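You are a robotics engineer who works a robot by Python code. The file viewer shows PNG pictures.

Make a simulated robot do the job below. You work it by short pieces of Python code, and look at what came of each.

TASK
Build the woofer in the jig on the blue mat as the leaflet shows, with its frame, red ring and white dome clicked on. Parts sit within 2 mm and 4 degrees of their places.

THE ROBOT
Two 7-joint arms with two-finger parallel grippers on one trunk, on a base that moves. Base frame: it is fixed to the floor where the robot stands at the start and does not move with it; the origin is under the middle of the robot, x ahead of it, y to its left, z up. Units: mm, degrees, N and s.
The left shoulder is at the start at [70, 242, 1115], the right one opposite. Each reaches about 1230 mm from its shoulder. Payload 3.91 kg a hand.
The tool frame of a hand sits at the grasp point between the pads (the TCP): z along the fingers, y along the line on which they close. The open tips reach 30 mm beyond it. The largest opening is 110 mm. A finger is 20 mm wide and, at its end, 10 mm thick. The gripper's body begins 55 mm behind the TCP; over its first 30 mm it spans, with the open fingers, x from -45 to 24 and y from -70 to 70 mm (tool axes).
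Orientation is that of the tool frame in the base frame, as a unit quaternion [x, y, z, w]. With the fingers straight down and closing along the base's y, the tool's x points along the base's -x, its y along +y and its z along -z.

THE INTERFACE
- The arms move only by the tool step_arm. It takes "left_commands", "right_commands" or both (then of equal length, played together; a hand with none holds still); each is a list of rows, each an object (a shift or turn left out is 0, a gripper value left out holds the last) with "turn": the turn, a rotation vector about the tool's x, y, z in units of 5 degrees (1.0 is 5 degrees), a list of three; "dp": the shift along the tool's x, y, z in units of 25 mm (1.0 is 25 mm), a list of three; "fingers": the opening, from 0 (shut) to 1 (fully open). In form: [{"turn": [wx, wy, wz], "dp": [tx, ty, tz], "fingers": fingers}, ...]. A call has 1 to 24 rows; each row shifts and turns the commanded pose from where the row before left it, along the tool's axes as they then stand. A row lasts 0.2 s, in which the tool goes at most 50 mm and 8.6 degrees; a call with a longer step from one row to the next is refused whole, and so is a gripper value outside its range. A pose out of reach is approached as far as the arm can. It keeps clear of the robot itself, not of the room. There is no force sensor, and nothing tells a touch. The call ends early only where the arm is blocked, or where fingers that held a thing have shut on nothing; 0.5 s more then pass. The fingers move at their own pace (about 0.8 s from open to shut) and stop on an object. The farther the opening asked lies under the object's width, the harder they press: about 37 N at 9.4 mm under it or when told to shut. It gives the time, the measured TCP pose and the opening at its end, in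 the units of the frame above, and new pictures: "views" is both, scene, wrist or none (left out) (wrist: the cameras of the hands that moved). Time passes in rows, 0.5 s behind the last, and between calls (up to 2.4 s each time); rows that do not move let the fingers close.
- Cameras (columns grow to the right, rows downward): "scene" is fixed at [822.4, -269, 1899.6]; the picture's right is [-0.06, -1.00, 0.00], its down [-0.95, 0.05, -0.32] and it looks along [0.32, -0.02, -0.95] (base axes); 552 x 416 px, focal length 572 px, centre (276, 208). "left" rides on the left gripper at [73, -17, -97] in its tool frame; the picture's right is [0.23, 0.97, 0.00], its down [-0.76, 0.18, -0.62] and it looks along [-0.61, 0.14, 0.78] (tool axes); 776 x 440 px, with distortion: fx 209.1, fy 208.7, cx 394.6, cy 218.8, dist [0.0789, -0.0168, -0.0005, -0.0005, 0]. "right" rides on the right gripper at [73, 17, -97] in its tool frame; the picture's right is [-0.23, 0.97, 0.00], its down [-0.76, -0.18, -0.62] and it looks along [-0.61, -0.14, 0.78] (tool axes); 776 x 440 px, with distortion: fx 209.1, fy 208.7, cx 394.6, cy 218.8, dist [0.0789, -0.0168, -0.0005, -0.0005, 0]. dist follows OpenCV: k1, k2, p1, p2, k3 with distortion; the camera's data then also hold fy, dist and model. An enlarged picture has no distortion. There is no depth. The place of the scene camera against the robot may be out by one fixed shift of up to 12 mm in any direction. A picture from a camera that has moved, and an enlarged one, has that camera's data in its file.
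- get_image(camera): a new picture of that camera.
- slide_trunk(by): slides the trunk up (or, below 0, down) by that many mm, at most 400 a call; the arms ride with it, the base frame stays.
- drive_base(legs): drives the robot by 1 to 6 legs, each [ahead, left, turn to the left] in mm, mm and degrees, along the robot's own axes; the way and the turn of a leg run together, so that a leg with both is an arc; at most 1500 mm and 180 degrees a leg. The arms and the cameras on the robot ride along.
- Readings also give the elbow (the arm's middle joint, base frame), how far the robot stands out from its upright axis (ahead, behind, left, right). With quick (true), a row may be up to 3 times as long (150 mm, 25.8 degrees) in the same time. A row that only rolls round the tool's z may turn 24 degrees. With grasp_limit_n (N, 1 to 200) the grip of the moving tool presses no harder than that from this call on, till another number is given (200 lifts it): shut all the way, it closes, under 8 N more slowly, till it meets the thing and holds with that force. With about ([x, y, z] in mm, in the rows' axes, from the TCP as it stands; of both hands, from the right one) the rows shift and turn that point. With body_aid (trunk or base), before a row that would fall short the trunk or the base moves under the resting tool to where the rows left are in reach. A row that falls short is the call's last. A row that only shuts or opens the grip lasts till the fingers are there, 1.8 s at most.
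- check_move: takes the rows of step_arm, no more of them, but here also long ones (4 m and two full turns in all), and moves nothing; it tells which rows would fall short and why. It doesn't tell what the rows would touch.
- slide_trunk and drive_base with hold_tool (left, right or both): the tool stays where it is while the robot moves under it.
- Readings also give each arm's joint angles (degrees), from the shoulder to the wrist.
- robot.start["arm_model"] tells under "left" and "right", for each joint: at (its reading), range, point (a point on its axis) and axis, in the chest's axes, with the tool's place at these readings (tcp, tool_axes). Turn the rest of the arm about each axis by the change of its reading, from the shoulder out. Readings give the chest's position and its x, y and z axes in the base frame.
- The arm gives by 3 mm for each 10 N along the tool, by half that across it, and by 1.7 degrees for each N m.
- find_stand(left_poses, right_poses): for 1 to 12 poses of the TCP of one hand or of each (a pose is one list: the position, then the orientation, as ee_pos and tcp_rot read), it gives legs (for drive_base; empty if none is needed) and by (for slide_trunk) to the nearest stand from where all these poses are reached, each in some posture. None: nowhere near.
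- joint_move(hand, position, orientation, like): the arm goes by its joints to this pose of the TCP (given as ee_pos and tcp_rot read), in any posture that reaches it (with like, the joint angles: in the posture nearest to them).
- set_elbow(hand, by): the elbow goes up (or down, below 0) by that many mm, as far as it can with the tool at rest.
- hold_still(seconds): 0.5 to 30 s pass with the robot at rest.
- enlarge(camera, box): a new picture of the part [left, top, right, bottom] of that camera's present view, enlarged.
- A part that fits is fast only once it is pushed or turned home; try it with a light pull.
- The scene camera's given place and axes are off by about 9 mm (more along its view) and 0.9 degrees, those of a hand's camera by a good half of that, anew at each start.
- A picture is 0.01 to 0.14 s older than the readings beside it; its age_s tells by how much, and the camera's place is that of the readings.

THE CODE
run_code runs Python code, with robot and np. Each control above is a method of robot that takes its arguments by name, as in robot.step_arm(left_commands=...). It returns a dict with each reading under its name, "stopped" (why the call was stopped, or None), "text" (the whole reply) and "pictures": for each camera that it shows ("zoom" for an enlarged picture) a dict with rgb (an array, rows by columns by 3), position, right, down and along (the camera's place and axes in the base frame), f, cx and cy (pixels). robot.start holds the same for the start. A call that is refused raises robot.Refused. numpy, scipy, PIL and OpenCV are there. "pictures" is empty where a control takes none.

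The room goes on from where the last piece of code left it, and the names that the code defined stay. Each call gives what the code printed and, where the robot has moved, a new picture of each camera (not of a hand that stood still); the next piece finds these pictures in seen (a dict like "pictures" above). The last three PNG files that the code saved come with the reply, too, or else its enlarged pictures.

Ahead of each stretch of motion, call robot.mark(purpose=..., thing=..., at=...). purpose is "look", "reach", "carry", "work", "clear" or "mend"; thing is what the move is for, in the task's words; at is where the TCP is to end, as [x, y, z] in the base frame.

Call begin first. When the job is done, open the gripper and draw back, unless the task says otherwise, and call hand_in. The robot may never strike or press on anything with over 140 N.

Request:
begin()

```text
The code runs in /workdir/runs/start0.
clock: 0.0
left_ee_pos: [805.8, 192.7, 1088.8]
left_tcp_rot: [0.0, 1.0, 0.001, -0.001]
left_width: 110.0
left_joint angles: [82.1, 38.1, -59.9, 97.0, 86.0, -115.4, 56.2]
left_elbow: [512.0, 552.1, 1070.3]
right_ee_pos: [686.6, -564.4, 1054.3]
right_tcp_rot: [0.0, 1.0, 0.0, 0.0]
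right_width: 110.2
right_joint angles: [60.4, 70.5, -37.8, 104.3, 85.8, -115.1, 28.4]
right_elbow: [260.1, -743.2, 1042.3]
trunk travel left (down, up): [-560.0, 380.0]
robot x, y, heading: [-0.2, 3.5, -0.1]
stands out: [871.0, 270.0, 647.0, 839.0]
chest position: [10.1, -1.9, 1115.2]
chest axes: [[1.0, 0.0, -0.0092], [0.0, 1.0, 0.0022], [0.0092, -0.0022, 1.0]]
at 0 s; pictures: scene, right, left
```

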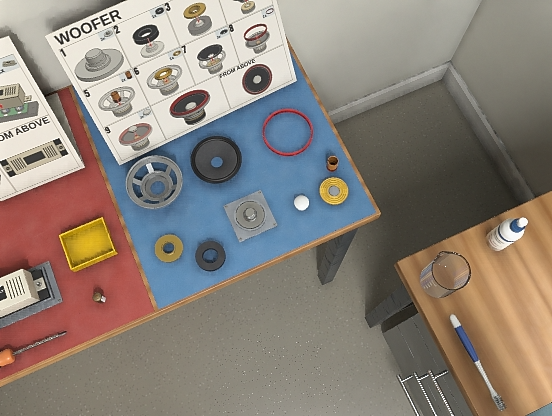

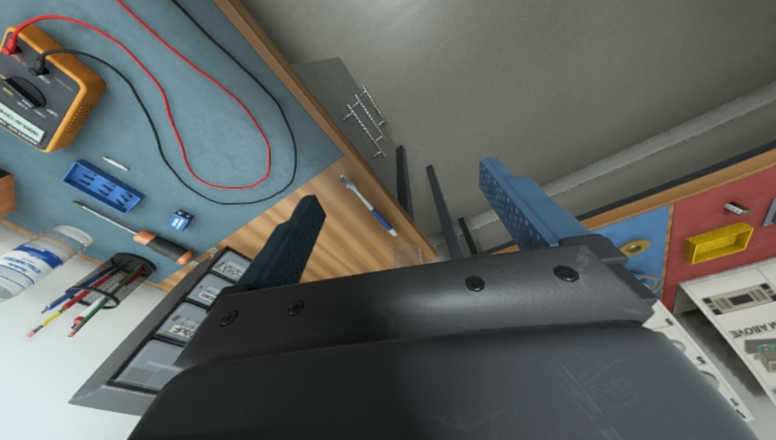

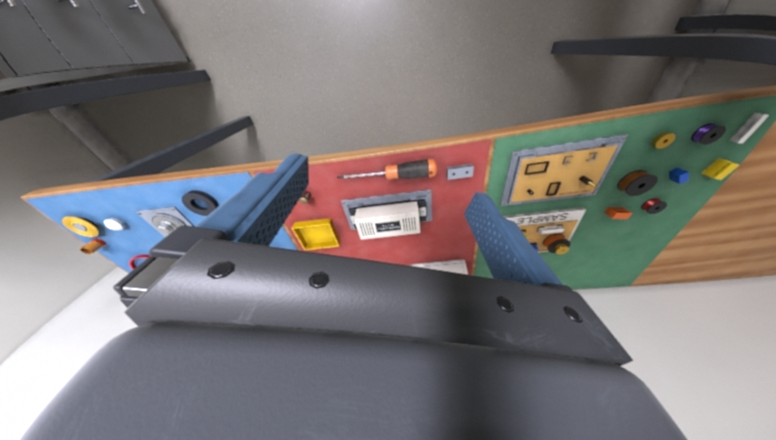

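```python
from PIL import Image
import json
print({k:(v if k not in('pictures','arm_model') else '...') for k,v in robot.start.items()})
print(robot.start['arm_model'])
def save(p,name): Image.fromarray(p['rgb']).save(name)
Z={}
for n,b in [('a',[40,0,180,100]),('b',[160,0,300,100]),('c',[80,70,220,175])]:
    r=robot.enlarge(camera='scene',box=b); Z[n]=r['pictures']['zoom']; save(Z[n],n+'.png'); print({k:v for k,v in Z[n].items() if k!='rgb'},Z[n]['rgb'].shape)
```

```text
{'stopped': None, 'text': 'clock: 0.0\nleft_ee_pos: [805.8, 192.7, 1088.8]\nleft_tcp_rot: [0.0, 1.0, 0.001, -0.001]\nleft_width: 110.0\nleft_joint angles: [82.1, 38.1, -59.9, 97.0, 86.0, -115.4, 56.2]\nleft_elbow: [512.0, 552.1, 1070.3]\nright_ee_pos: [686.6, -564.4, 1054.3]\nright_tcp_rot: [0.0, 1.0, 0.0, 0.0]\nright_width: 110.2\nright_joint angles: [60.4, 70.5, -37.8, 104.3, 85.8, -115.1, 28.4]\nright_elbow: [260.1, -743.2, 1042.3]\ntrunk travel left (down, up): [-560.0, 380.0]\nrobot x, y, heading: [-0.2, 3.5, -0.1]\nstands out: [871.0, 270.0, 647.0, 839.0]\nchest position: [10.1, -1.9, 1115.2]\nchest axes: [[1.0, 0.0, -0.0092], [0.0, 1.0, 0.0022], [0.0092, -0.0022, 1.0]]', 'clock': 0.0, 'left_ee_pos': [805.8, 192.7, 1088.8], 'left_tcp_rot': [0.0, 1.0, 0.001, -0.001], 'left_width': 110.0, 'left_joint angles': [82.1, 38.1, -59.9, 97.0, 86.0, -115.4, 56.2], 'left_elbow': [512.0, 552.1, 1070.3], 'right_ee_pos': [686.6, -564.4, 1054.3], 'right_tcp_rot': [0.0, 1.0, 0.0, 0.0], 'right_width': 110.2, 'right_joint angles': [60.4, 70.5, -37.8, 104.3, 85.8, -115.1, 28.4], 'right_elbow': [260.1, -743.2, 1042.3], 'trunk travel left (down, up)': [-560.0, 380.0], 'robot x, y, heading': [-0.2, 3.5, -0.1], 'stands out': [871.0, 270.0, 647.0, 839.0], 'chest position': [10.1, -1.9, 1115.2], 'chest axes': [[1.0, 0.0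, -0.0092], [0.0, 1.0, 0.0022], [0.0092, -0.0022, 1.0]], 'pictures': '...', 'arm_model': '...'}
{'left': {'at': [82.06, 38.14, -59.88, 97.01, 86.01, -115.38, 56.22], 'range': [[-66.0, 170.0], [-23.0, 147.0], [-147.0, 147.0], [2.0, 144.0], [-164.0, 164.0], [-115.0, 115.0], [-172.0, 172.0]], 'point': [[59.7, 158.3, 1.0], [59.7, 245.0, 0.8], [186.3, 345.1, -15.9], [503.6, 553.6, -38.9], [614.1, 453.5, 29.5], [782.1, 199.0, 178.7], [783.0, 198.8, 123.7]], 'axis': [[0.0, -1.0, 0.0022], [0.129, 0.0022, 0.9916], [-0.78, -0.6173, 0.1028], [0.1957, -0.3967, -0.8969], [-0.4948, 0.7496, -0.4395], [-0.831, -0.5561, -0.0129], [-0.0175, 0.0029, 0.9998]], 'slides': [False, False, False, False, False, False, False], 'tcp': [785.4, 198.5, -11.3], 'tool_axes': [[-0.9998, 0.0, -0.0175], [0.0, 1.0, -0.0029], [0.0175, -0.0029, -0.9998]]}, 'right': {'at': [60.4, 70.49, -37.84, 104.35, 85.83, -115.08, 28.43], 'range': [[-66.0, 170.0], [-23.0, 147.0], [-147.0, 147.0], [2.0, 144.0], [-164.0, 164.0], [-115.0, 115.0], [-172.0, 172.0]], 'point': [[59.7, -153.4, 1.6], [59.7, -240.0, 1.8], [107.1, -393.0, -24.2], [250.6, -742.3, -69.6], [395.3, -705.2, -2.0], [663.2, -558.2, 145.9], [664.1, -558.4, 90.9]], 'axis': [[0.0, -1.0, 0.0022], [-0.4859, -0.0019, -0.874], [0.2919, -0.9429, -0.1602], [-0.3525, -0.2618, 0.8985], [0.7891, 0.433, 0.4357], [0.4762, -0.8793, 0.0115], [0.017, -0.0039, -0.9998]], 'slides': [False, False, False, False, False, False, False], 'tcp': [666.4, -558.9, -44.1], 'tool_axes': [[-0.9999, -0.0002, -0.017], [-0.0002, 1.0, -0.0039], [0.017, -0.0039, -0.9998]]}}
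{'position': array([ 822.4, -269. , 1899.6]), 'right': array([-0.0561, -0.9984,  0.    ]), 'down': array([-0.9456,  0.0531, -0.3209]), 'along': array([ 0.3204, -0.018 , -0.9471]), 'f': 2253.2, 'cx': 930.5, 'cy': 820.1, 'age_s': 0.035} (416, 552, 3)
{'position': array([ 822.4, -269. , 1899.6]), 'right': array([-0.0561, -0.9984,  0.    ]), 'down': array([-0.9456,  0.0531, -0.3209]), 'along': array([ 0.3204, -0.018 , -0.9471]), 'f': 2253.2, 'cx': 457.4, 'cy': 820.1, 'age_s': 0.035} (416, 552, 3)
{'position': array([ 822.4, -269. , 1899.6]), 'right': array([-0.0561, -0.9984,  0.    ]), 'down': array([-0.9456,  0.0531, -0.3209]), 'along': array([ 0.3204, -0.018 , -0.9471]), 'f': 2253.2, 'cx': 772.8, 'cy': 545.1, 'age_s': 0.035} (416, 552, 3)
at 0 s; pictures: a.png, b.png, c.png
```

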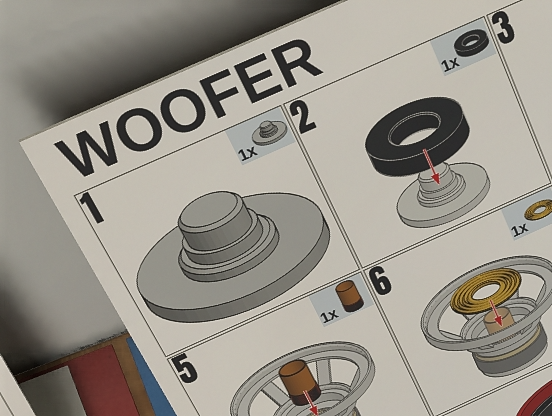

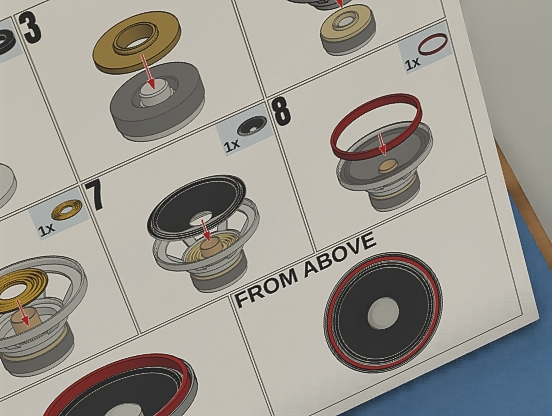

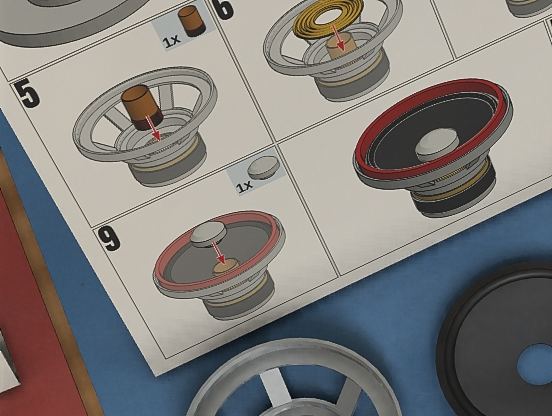

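```python
def zoom(n,b,cam='scene',up=1.0):
    r=robot.enlarge(camera=cam,box=b); Z[n]=r['pictures']['zoom']
    im=Image.fromarray(Z[n]['rgb'])
    if up!=1: im=im.resize((int(im.width*up),int(im.height*up)),Image.BICUBIC)
    im.save(n+'.png'); return Z[n]
zoom('frame',[110,148,202,217],up=2);zoom('jig',[205,182,297,251],up=2);zoom('mag',[145,217,237,286],up=2);
```

```text
at 0 s; pictures: frame.png, jig.png, mag.png
```

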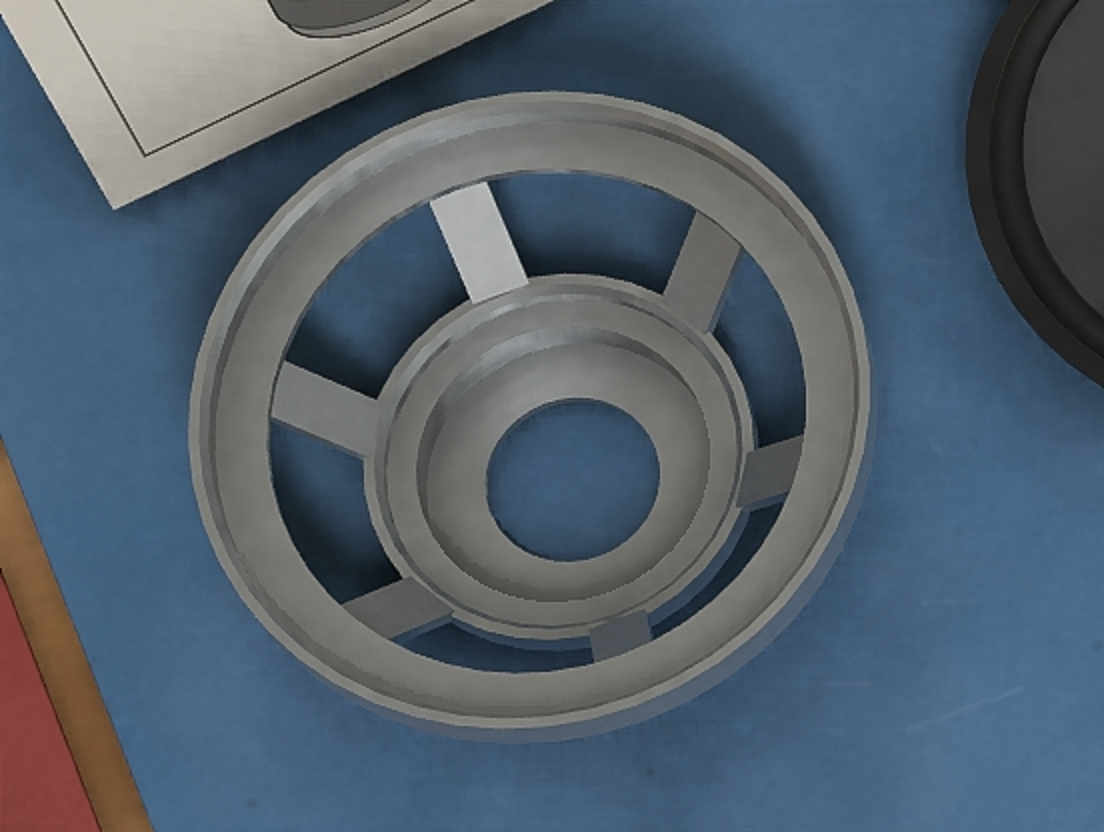

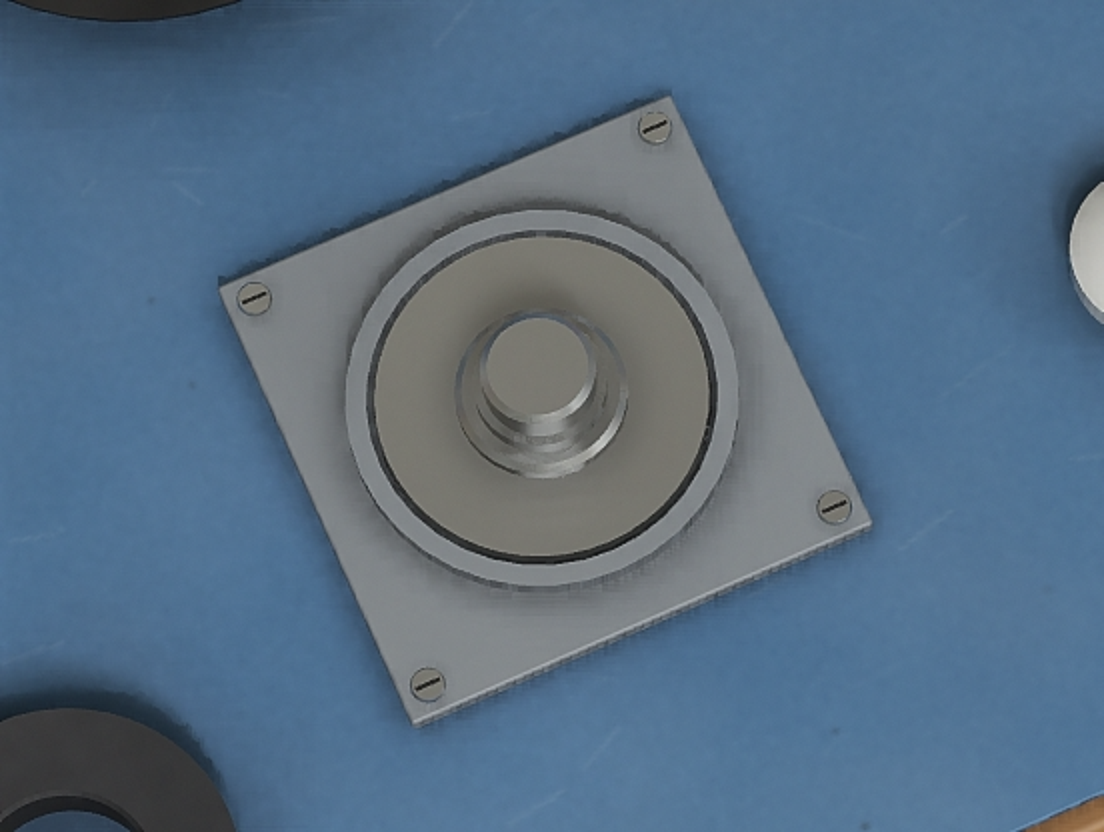

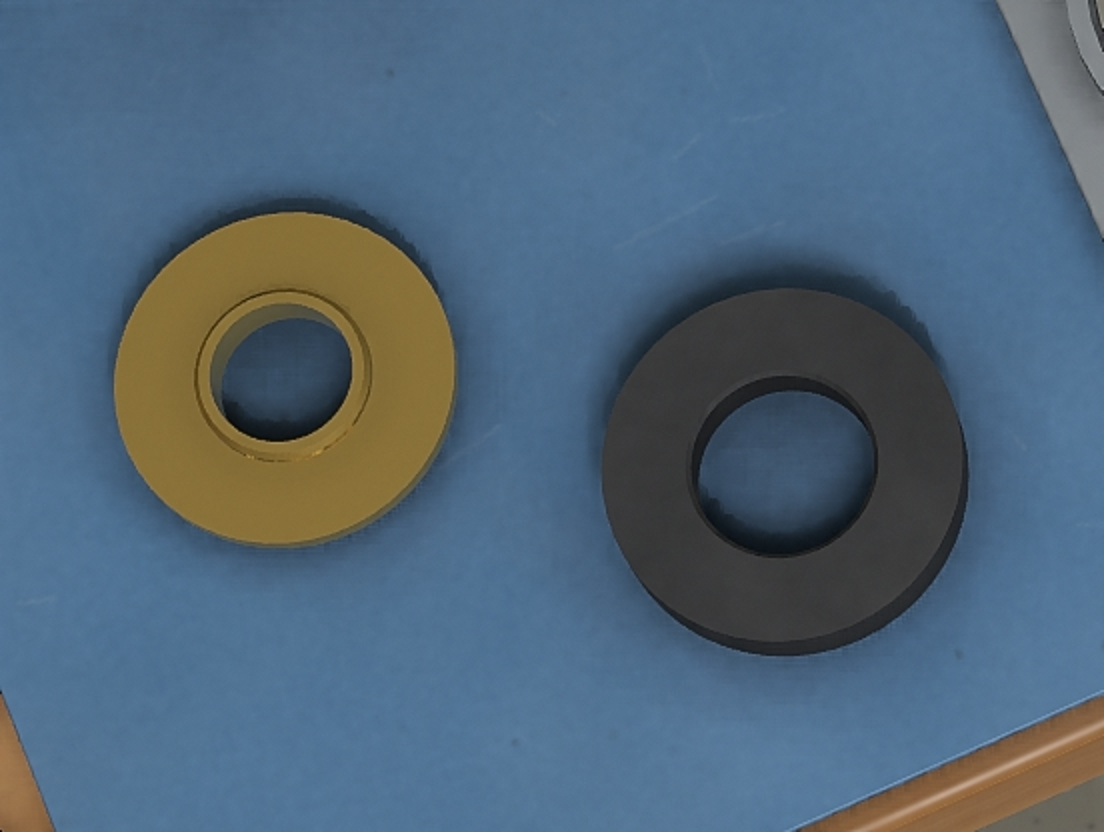

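```python
zoom('cone',[170,125,262,194],up=2);zoom('ring',[245,98,337,167],up=2);zoom('small',[280,147,372,216],up=2);
```

```text
at 0 s; pictures: cone.png, ring.png, small.png
```

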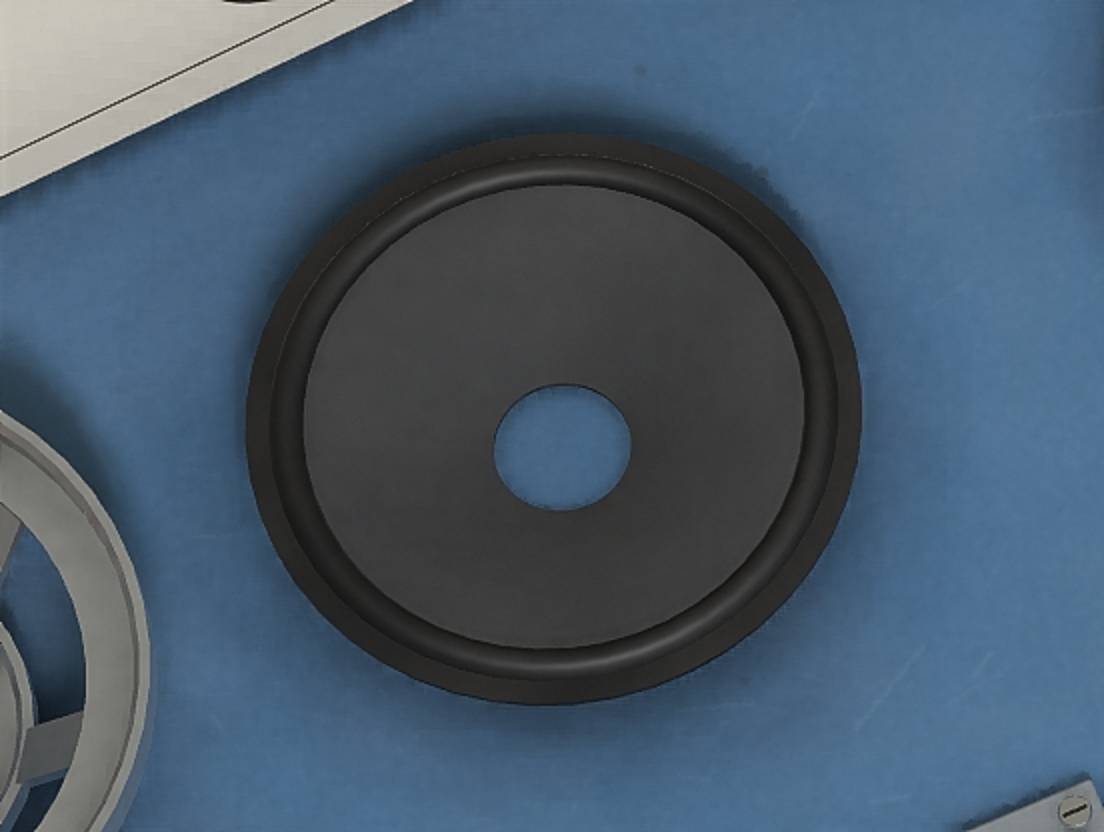

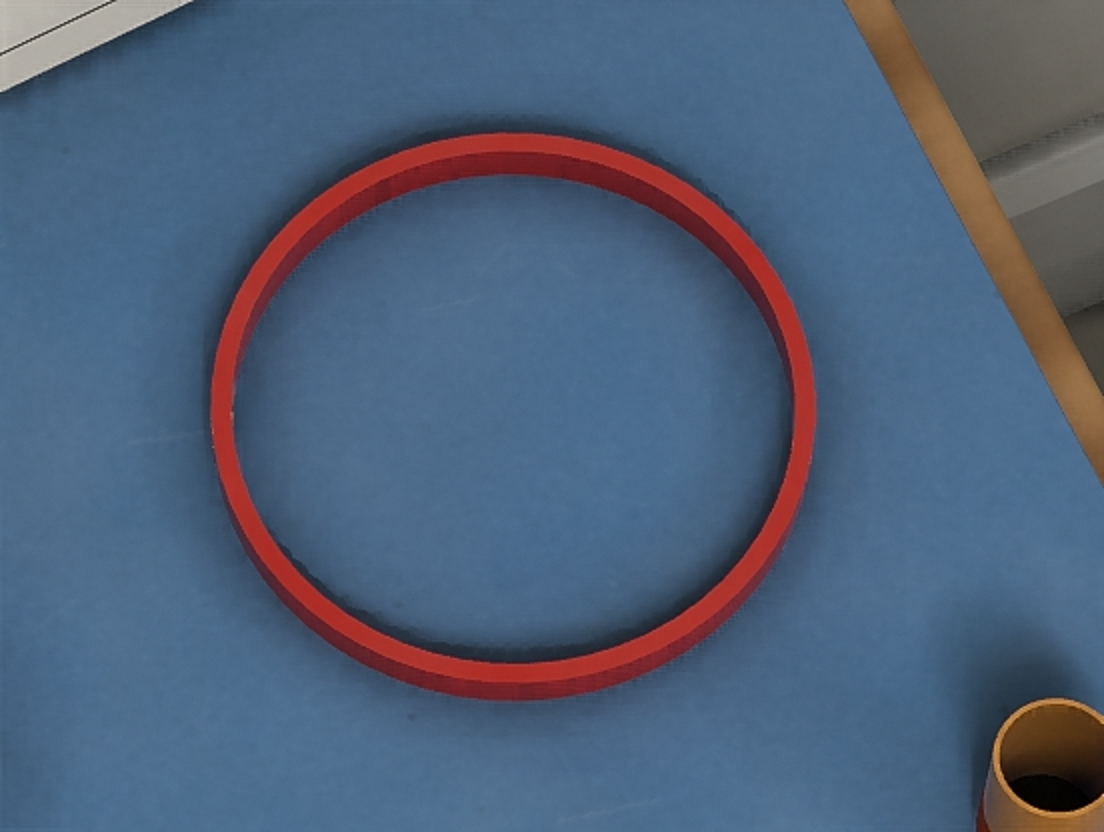

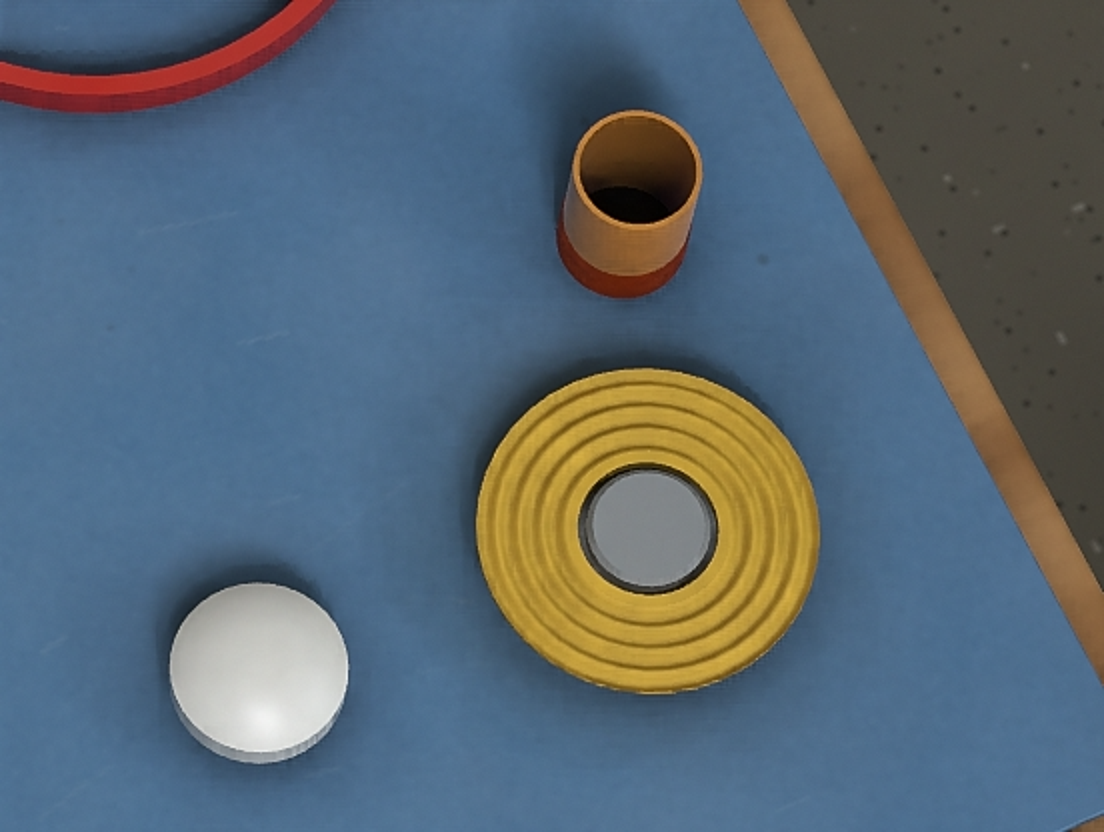

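```python
zoom('l1',[65,25,157,94],up=2);zoom('l2',[125,0,217,69],up=2);zoom('l3',[200,0,292,69],up=2);
```

```text
at 0 s; pictures: l1.png, l2.png, l3.png
```

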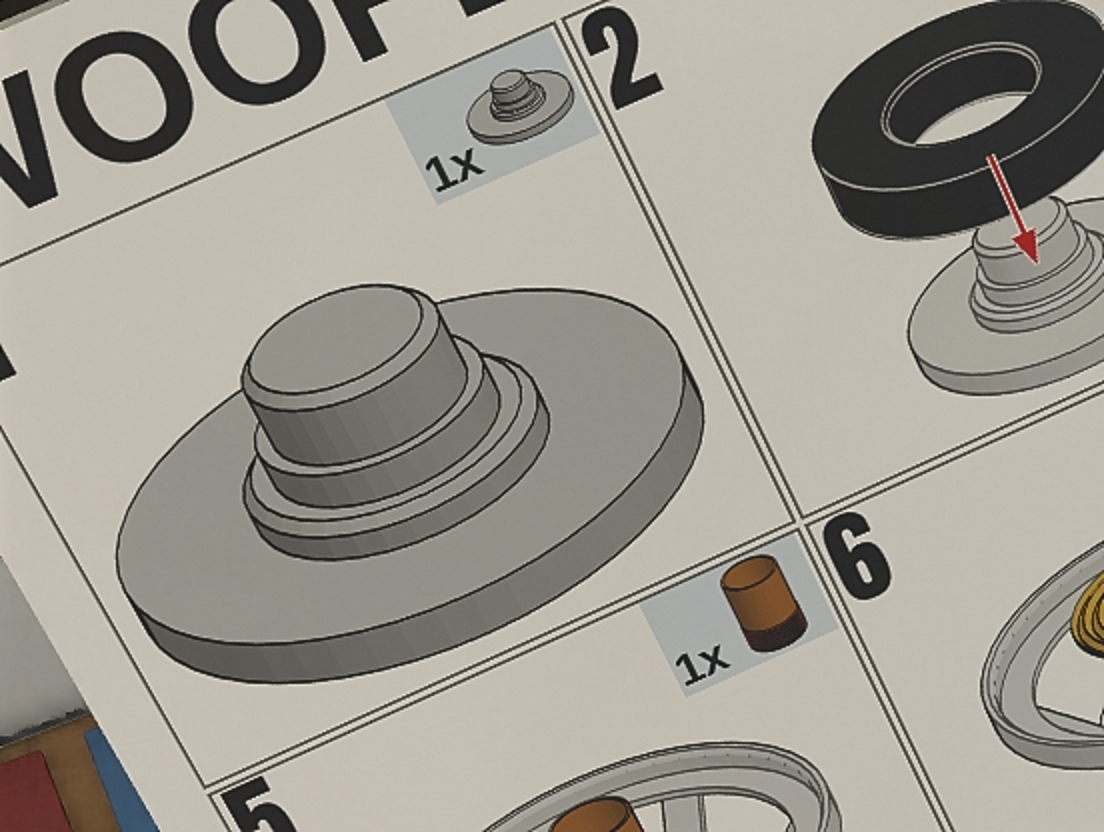

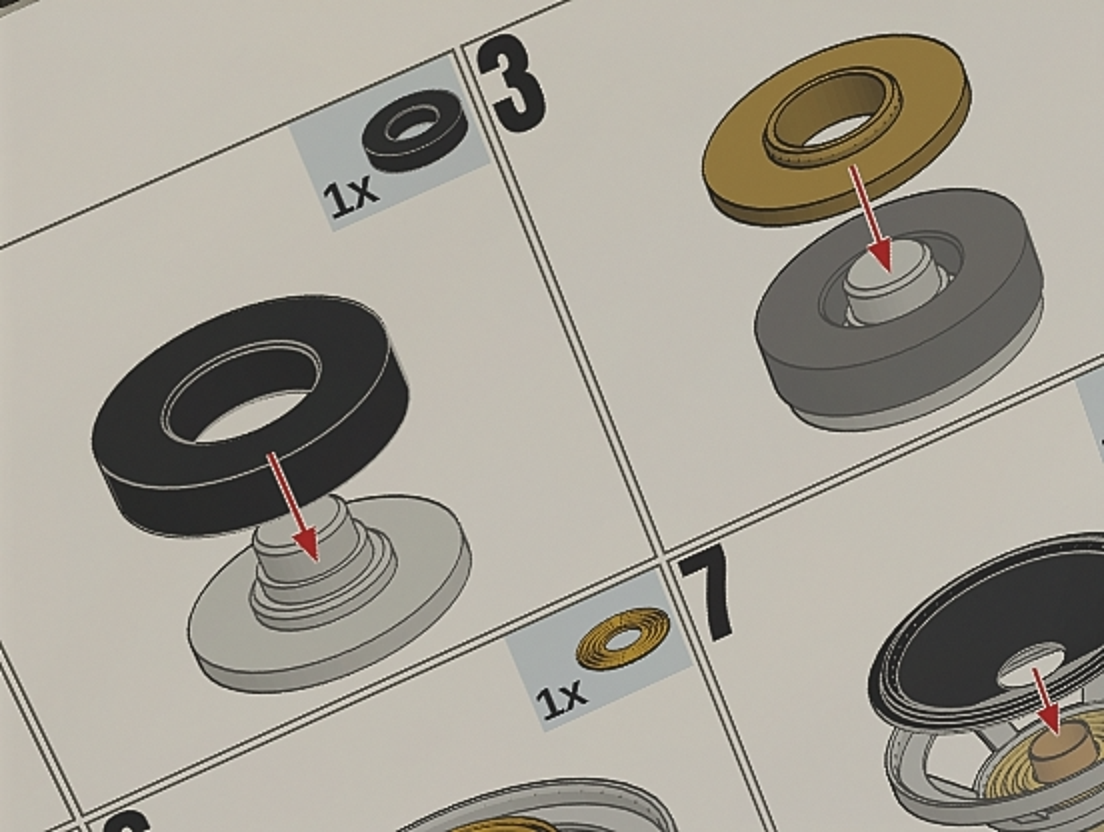

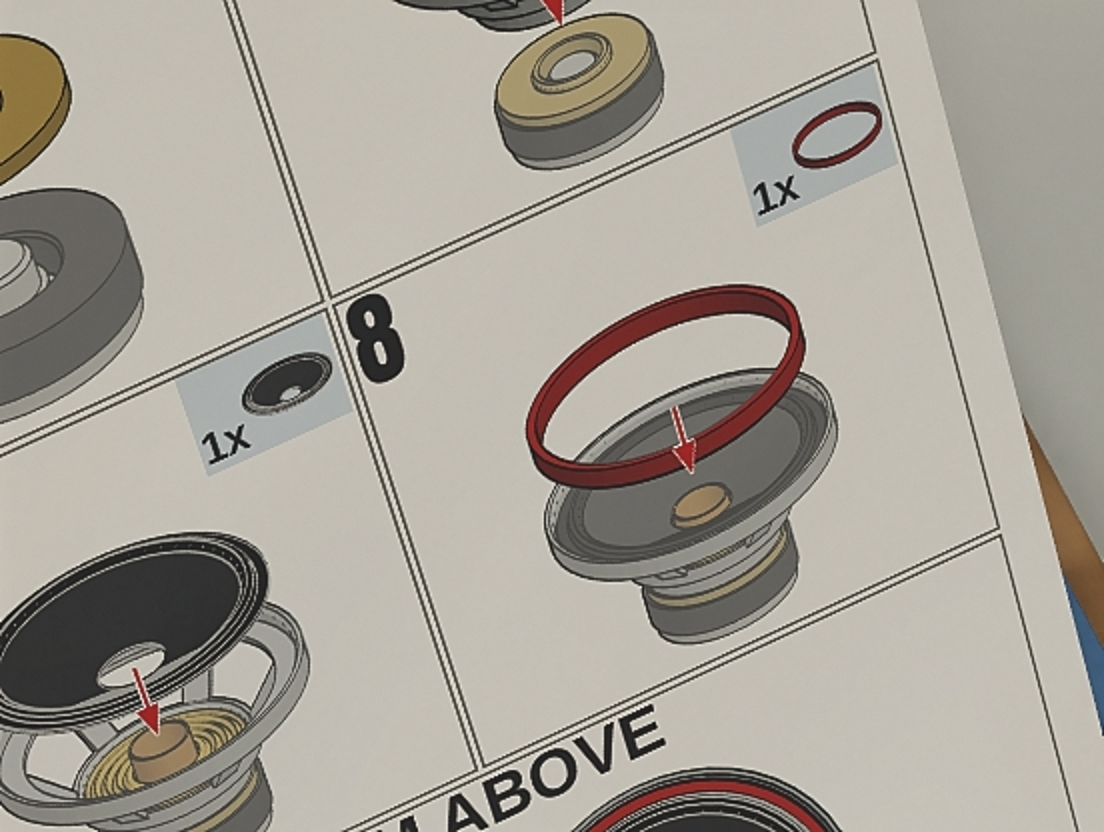

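```python
zoom('l4',[85,82,177,151],up=2);zoom('l5',[140,35,232,104],up=2);zoom('l6',[150,70,242,139],up=2);
```

```text
at 0 s; pictures: l4.png, l5.png, l6.png
```

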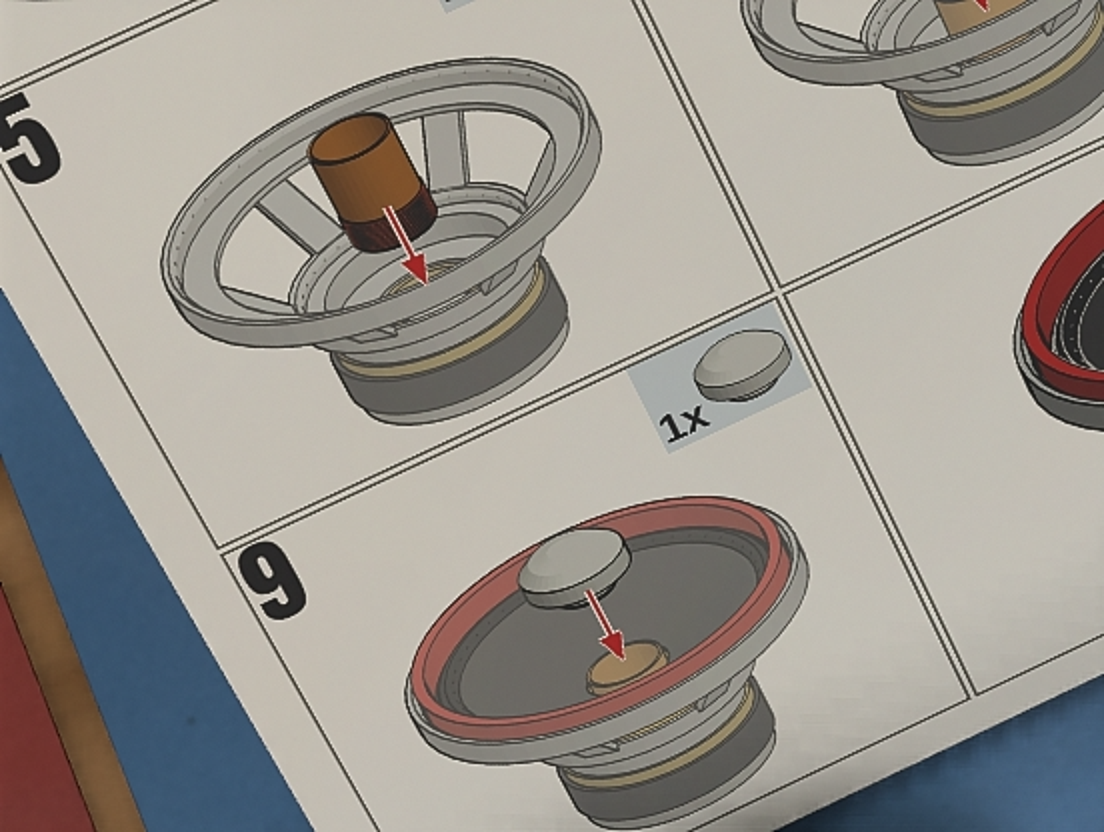

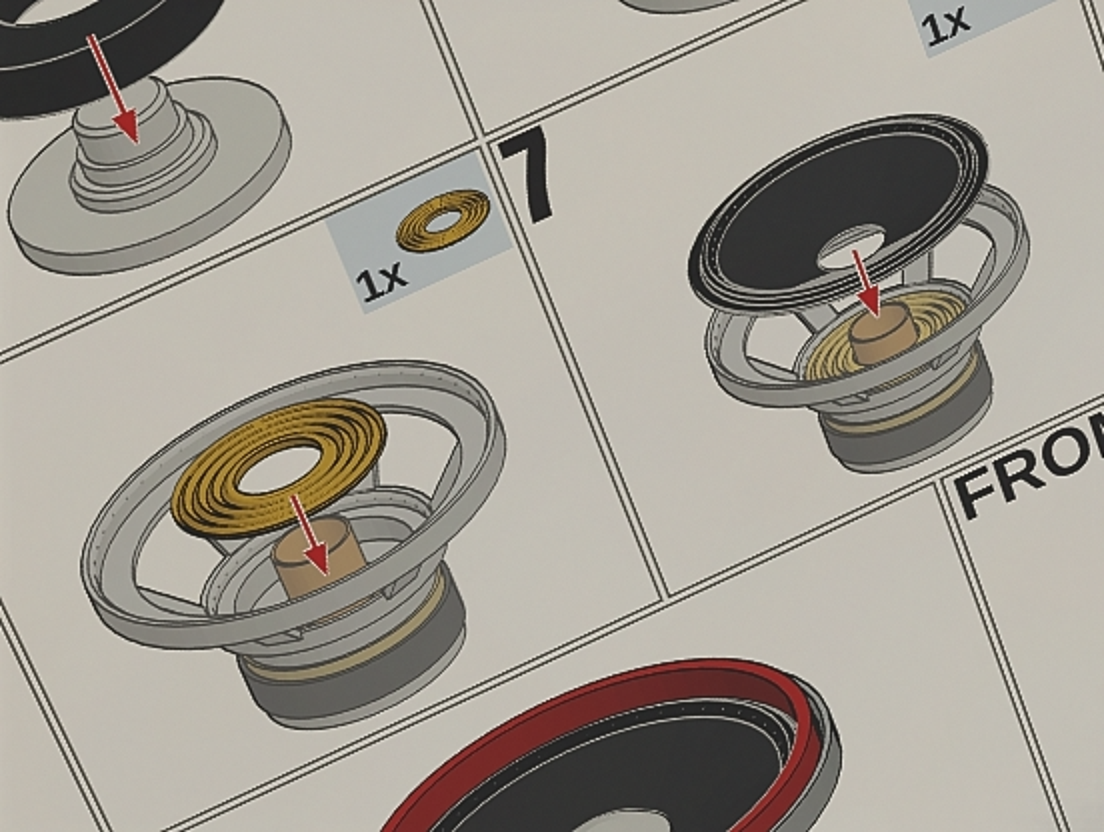

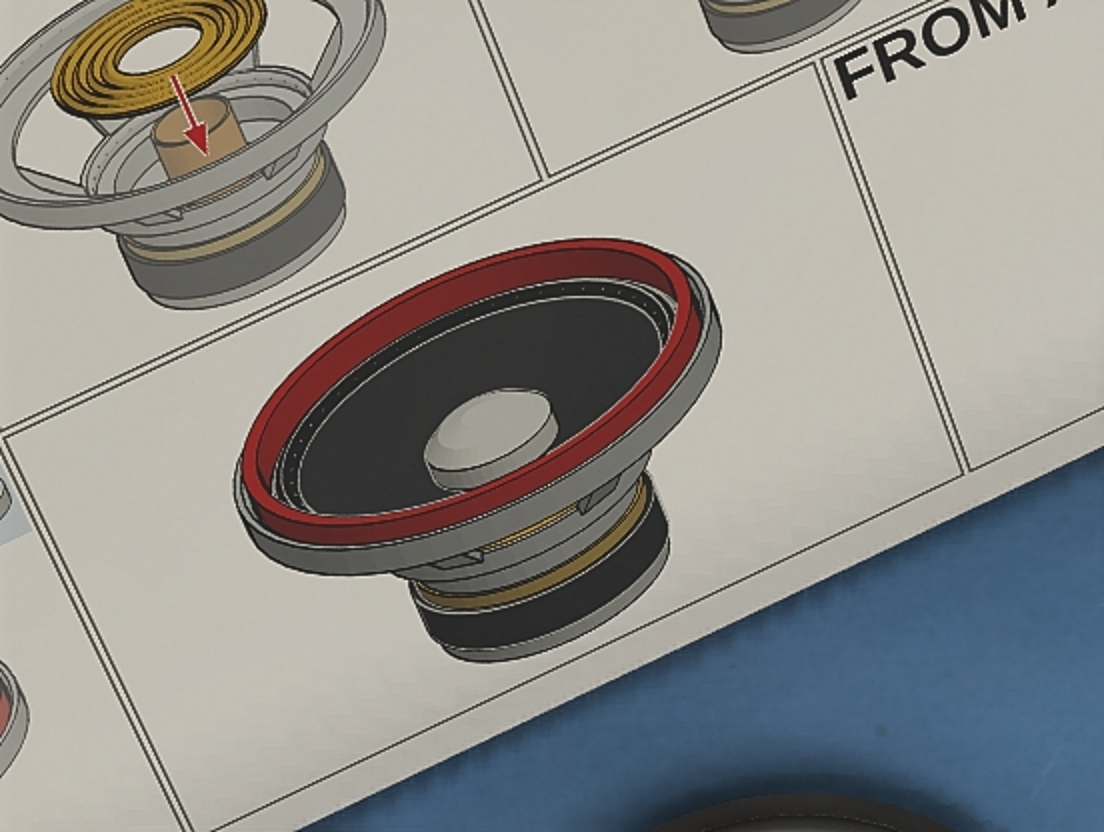

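```python
for n,b,c in [('L1',[30,170,160,280],'left'),('L2',[120,165,250,250],'left'),('R1',[590,200,720,300],'right')]:
    p=zoom(n,b,c,up=1.5); print({k:v for k,v in p.items() if k!='rgb'},p['rgb'].shape)
print({k:v for k,v in robot.start['pictures']['left'].items() if k!='rgb'})
print({k:v for k,v in robot.start['pictures']['right'].items() if k!='rgb'})
```

```text
{'position': array([ 734. ,  176.9, 1187.1]), 'right': array([-0.2264,  0.974 ,  0.002 ]), 'down': array([0.7625, 0.176 , 0.6226]), 'along': array([ 0.6061,  0.1425, -0.7825]), 'f': 898.3, 'cx': 1574.4, 'cy': 195.7, 'age_s': 0.016} (443, 776, 3)
{'position': array([ 734. ,  176.9, 1187.1]), 'right': array([-0.2264,  0.974 ,  0.002 ]), 'down': array([0.7625, 0.176 , 0.6226]), 'along': array([ 0.6061,  0.1425, -0.7825]), 'f': 1125.3, 'cx': 1446.2, 'cy': 279.5, 'age_s': 0.016} (443, 776, 3)
{'position': array([ 613.9, -545.9, 1151.4]), 'right': array([2.259e-01, 9.741e-01, 1.000e-04]), 'down': array([ 0.7634, -0.1772,  0.6211]), 'along': array([ 0.6051, -0.1402, -0.7837]), 'f': 975.5, 'cx': -740.1, 'cy': 83.0, 'age_s': 0.041} (443, 776, 3)
{'position': array([ 734. ,  176.9, 1187.1]), 'right': array([-0.2264,  0.974 ,  0.002 ]), 'down': array([0.7625, 0.176 , 0.6226]), 'along': array([ 0.6061,  0.1425, -0.7825]), 'f': 209.1, 'cx': 394.6, 'cy': 218.8, 'fy': 208.7, 'dist': array([ 0.0789, -0.0168, -0.0005, -0.0005,  0.    ]), 'model': 'radial', 'age_s': 0.016}
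{'position': array([ 613.9, -545.9, 1151.4]), 'right': array([2.259e-01, 9.741e-01, 1.000e-04]), 'down': array([ 0.7634, -0.1772,  0.6211]), 'along': array([ 0.6051, -0.1402, -0.7837]), 'f': 209.1, 'cx': 394.6, 'cy': 218.8, 'fy': 208.7, 'dist': array([ 0.0789, -0.0168, -0.0005, -0.0005,  0.    ]), 'model': 'radial', 'age_s': 0.041}
at 0 s; pictures: L1.png, L2.png, R1.png
```

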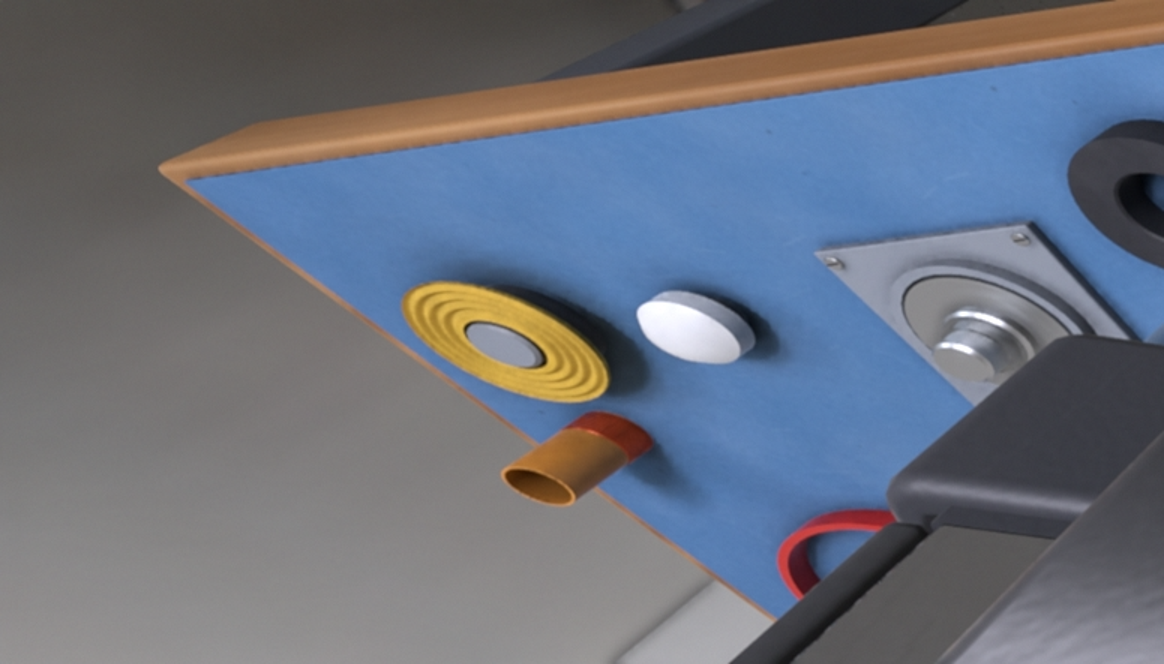

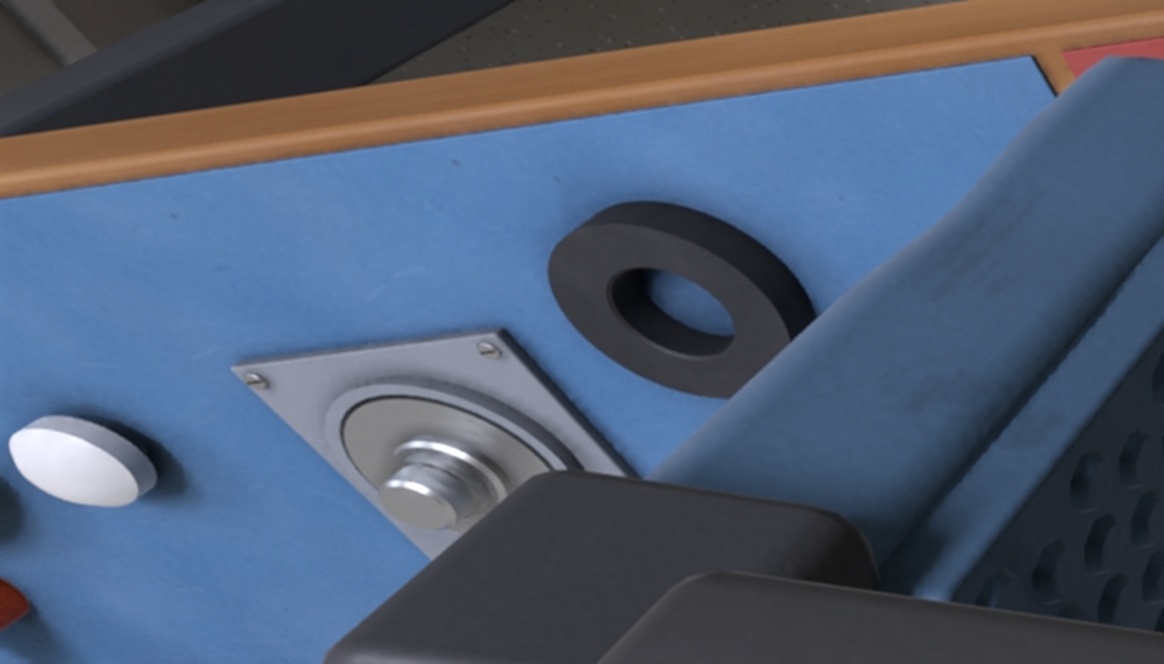

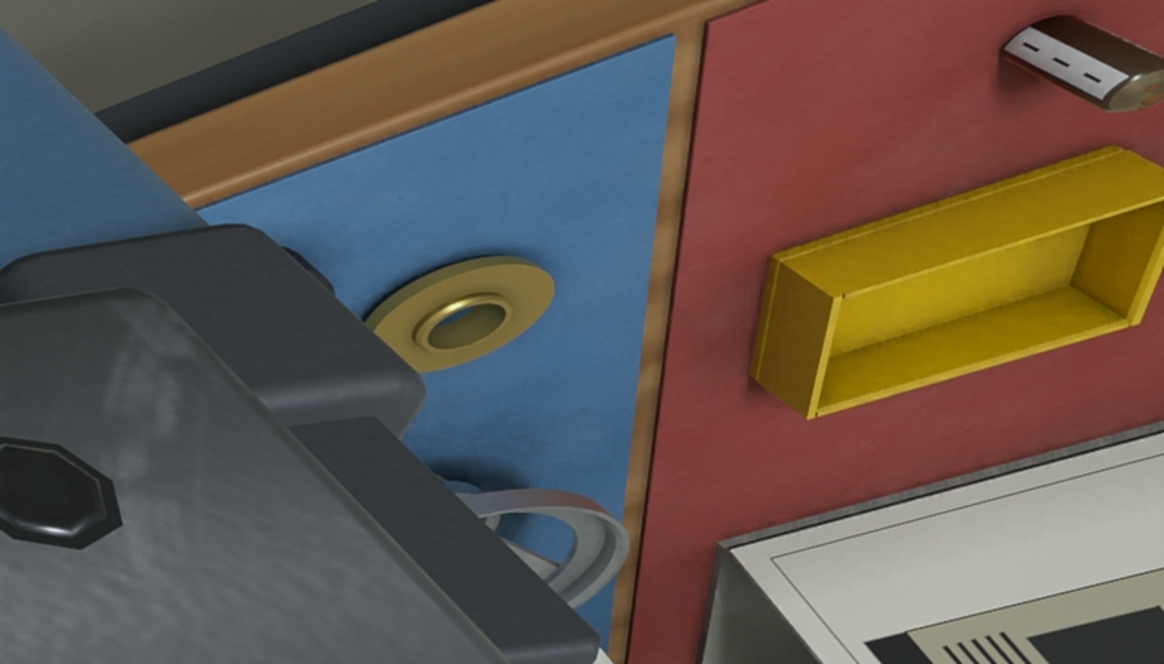

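```python
import cv2
from scipy.spatial.transform import Rotation as Rot
from scipy.optimize import least_squares
def ray(p,u,v,s=1.0):
    u=(u+0.5)/s-0.5; v=(v+0.5)/s-0.5
    if 'dist' in p:
        K=np.array([[p['f'],0,p['cx']],[0,p['fy'],p['cy']],[0,0,1]])
        x,y=cv2.undistortPoints(np.array([[[u,v]]],float),K,np.array(p['dist']))[0,0]
    else: x=(u-p['cx'])/p['f']; y=(v-p['cy'])/p['f']
    d=x*p['right']+y*p['down']+p['along']
    return np.array(p['position']),d/np.linalg.norm(d)
def tri(*rs):
    A=np.zeros((3,3));b=np.zeros(3)
    for o,d in rs:
        M=np.eye(3)-np.outer(d,d);A+=M;b+=M@o
    X=np.linalg.solve(A,b)
    return X.round(1),[round(float(np.linalg.norm(np.cross(X-o,d))),1) for o,d in rs]
def onz(p,u,v,z,s=1.0):
    o,d=ray(p,u,v,s); return o+d*(z-o[2])/d[2]
print(tri(ray(Z['jig'],427,684,2),ray(Z['L2'],489,349,1.5)))
print(tri(ray(Z['jig'],833,507,2),ray(Z['L2'],256,381,1.5)))
print('pole top',tri(ray(Z['jig'],538,366,2),ray(Z['L2'],416,508,1.5)))
print('coil top',tri(ray(Z['small'],638,168,2),ray(Z['L1'],539,486,1.5)))
print('peg top',tri(ray(Z['small'],651,528,2),ray(Z['L1'],503,346,1.5)))
print('brass',tri(ray(Z['mag'],281,372,2),ray(Z['R1'],466,327,1.5)))
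zoom('corner',[120,270,212,339],up=2);zoom('corner2',[320,170,412,239],up=2);
```

```text
(array([1126.1, -220.3,  799.1]), [8.8, 8.8])
(array([1152.9, -289.1,  800. ]), [8.6, 8.6])
pole top (array([1174.4, -241.7,  819.3]), [8.5, 8.5])
coil top (array([1271.8, -415.8,  827.6]), [9.0, 9.0])
peg top (array([1213.5, -414.1,  809.8]), [8.5, 8.5])
brass (array([1130.3,  -67.2,  773.7]), [0.0, 0.0])
at 0 s; pictures: corner.png, corner2.png
```

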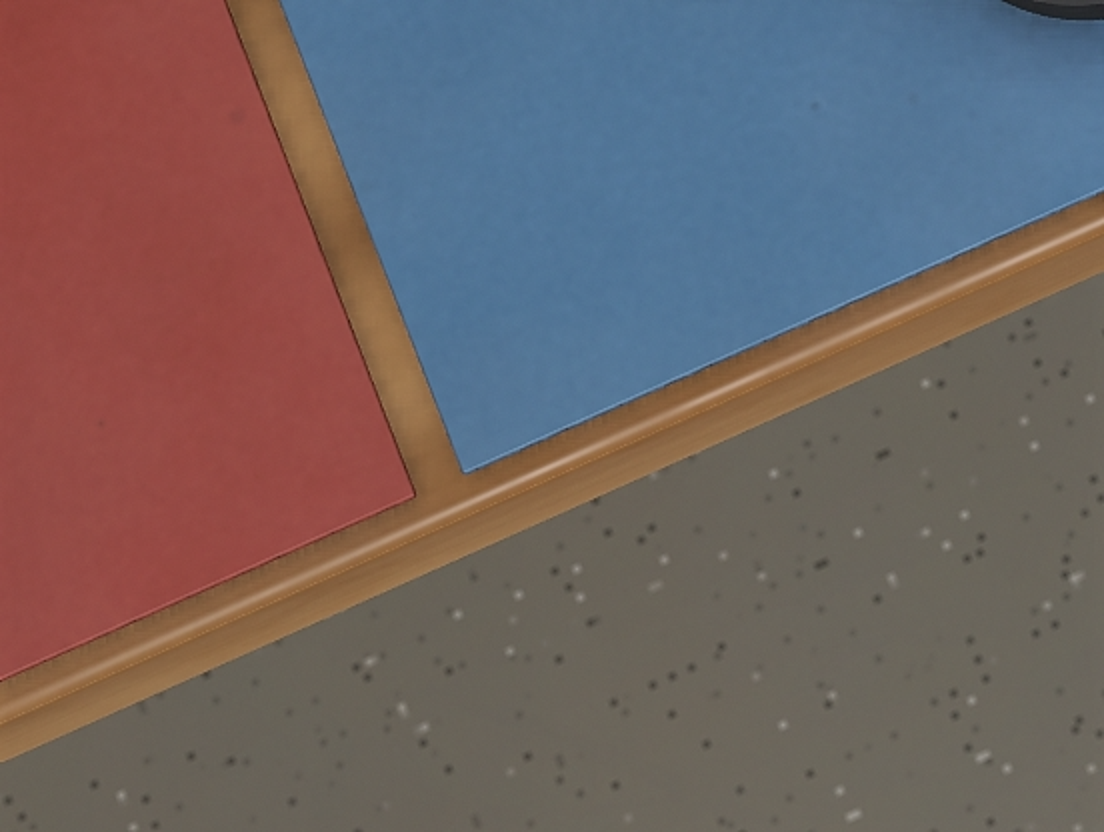

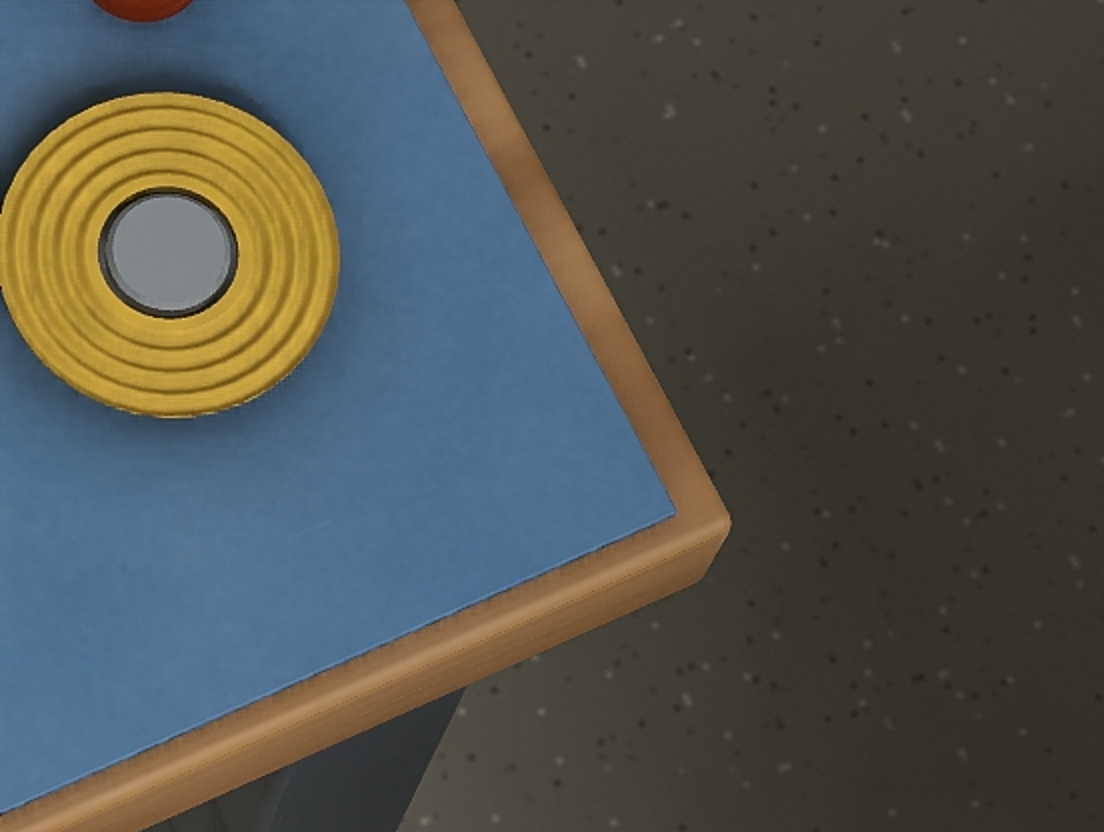

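```python
import time,pickle
def mosaic(cam,boxes,F,lim=None):
    ps=[robot.enlarge(camera=cam,box=list(map(int,b)))['pictures']['zoom'] for b in boxes]
    xs=[];ys=[]
    for p in ps:
        h,w=p['rgb'].shape[:2]
        xs+=[(0-p['cx'])/p['f'],(w-1-p['cx'])/p['f']]; ys+=[(0-p['cy'])/p['f'],(h-1-p['cy'])/p['f']]
    x0,x1,y0,y1=(min(xs),max(xs),min(ys),max(ys)) if lim is None else lim
    W=int((x1-x0)*F);H=int((y1-y0)*F);cx=-x0*F;cy=-y0*F
    acc=np.zeros((H,W,3),np.float32);wt=np.zeros((H,W),np.float32)
    for p in ps:
        h,w=p['rgb'].shape[:2];k=F/p['f']
        M=np.array([[k,0,cx-k*p['cx']],[0,k,cy-k*p['cy']]])
        wy=np.minimum(np.arange(h),np.arange(h)[::-1]).clip(0,20);wx=np.minimum(np.arange(w),np.arange(w)[::-1]).clip(0,20)
        ww=np.outer(wy,wx).astype(np.float32)
        a=cv2.warpAffine(p['rgb'].astype(np.float32),M,(W,H),flags=cv2.INTER_CUBIC,borderMode=cv2.BORDER_REPLICATE);b=cv2.warpAffine(ww,M,(W,H))
        acc+=a*b[...,None];wt+=b
    q={k:v for k,v in ps[0].items() if k!='rgb'}
    q.update(rgb=(acc/np.maximum(wt,1e-6)[...,None]).clip(0,255).astype(np.uint8),f=F,cx=cx,cy=cy)
    return q
t=time.time()
boxes=[[x,y,x+92,y+69] for x in range(40,330,84) for y in range(0,260,62)]
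S0=mosaic('scene',boxes,572*6.0)
print(time.time()-t,S0['rgb'].shape,S0['cx'],S0['cy'])
save(S0,'S0.png')
```

```text
12.185427904129028 (1903, 2064, 3) 1417.2801773163405 1249.128291872029
at 0 s; pictures: none, as the robot has not moved
```

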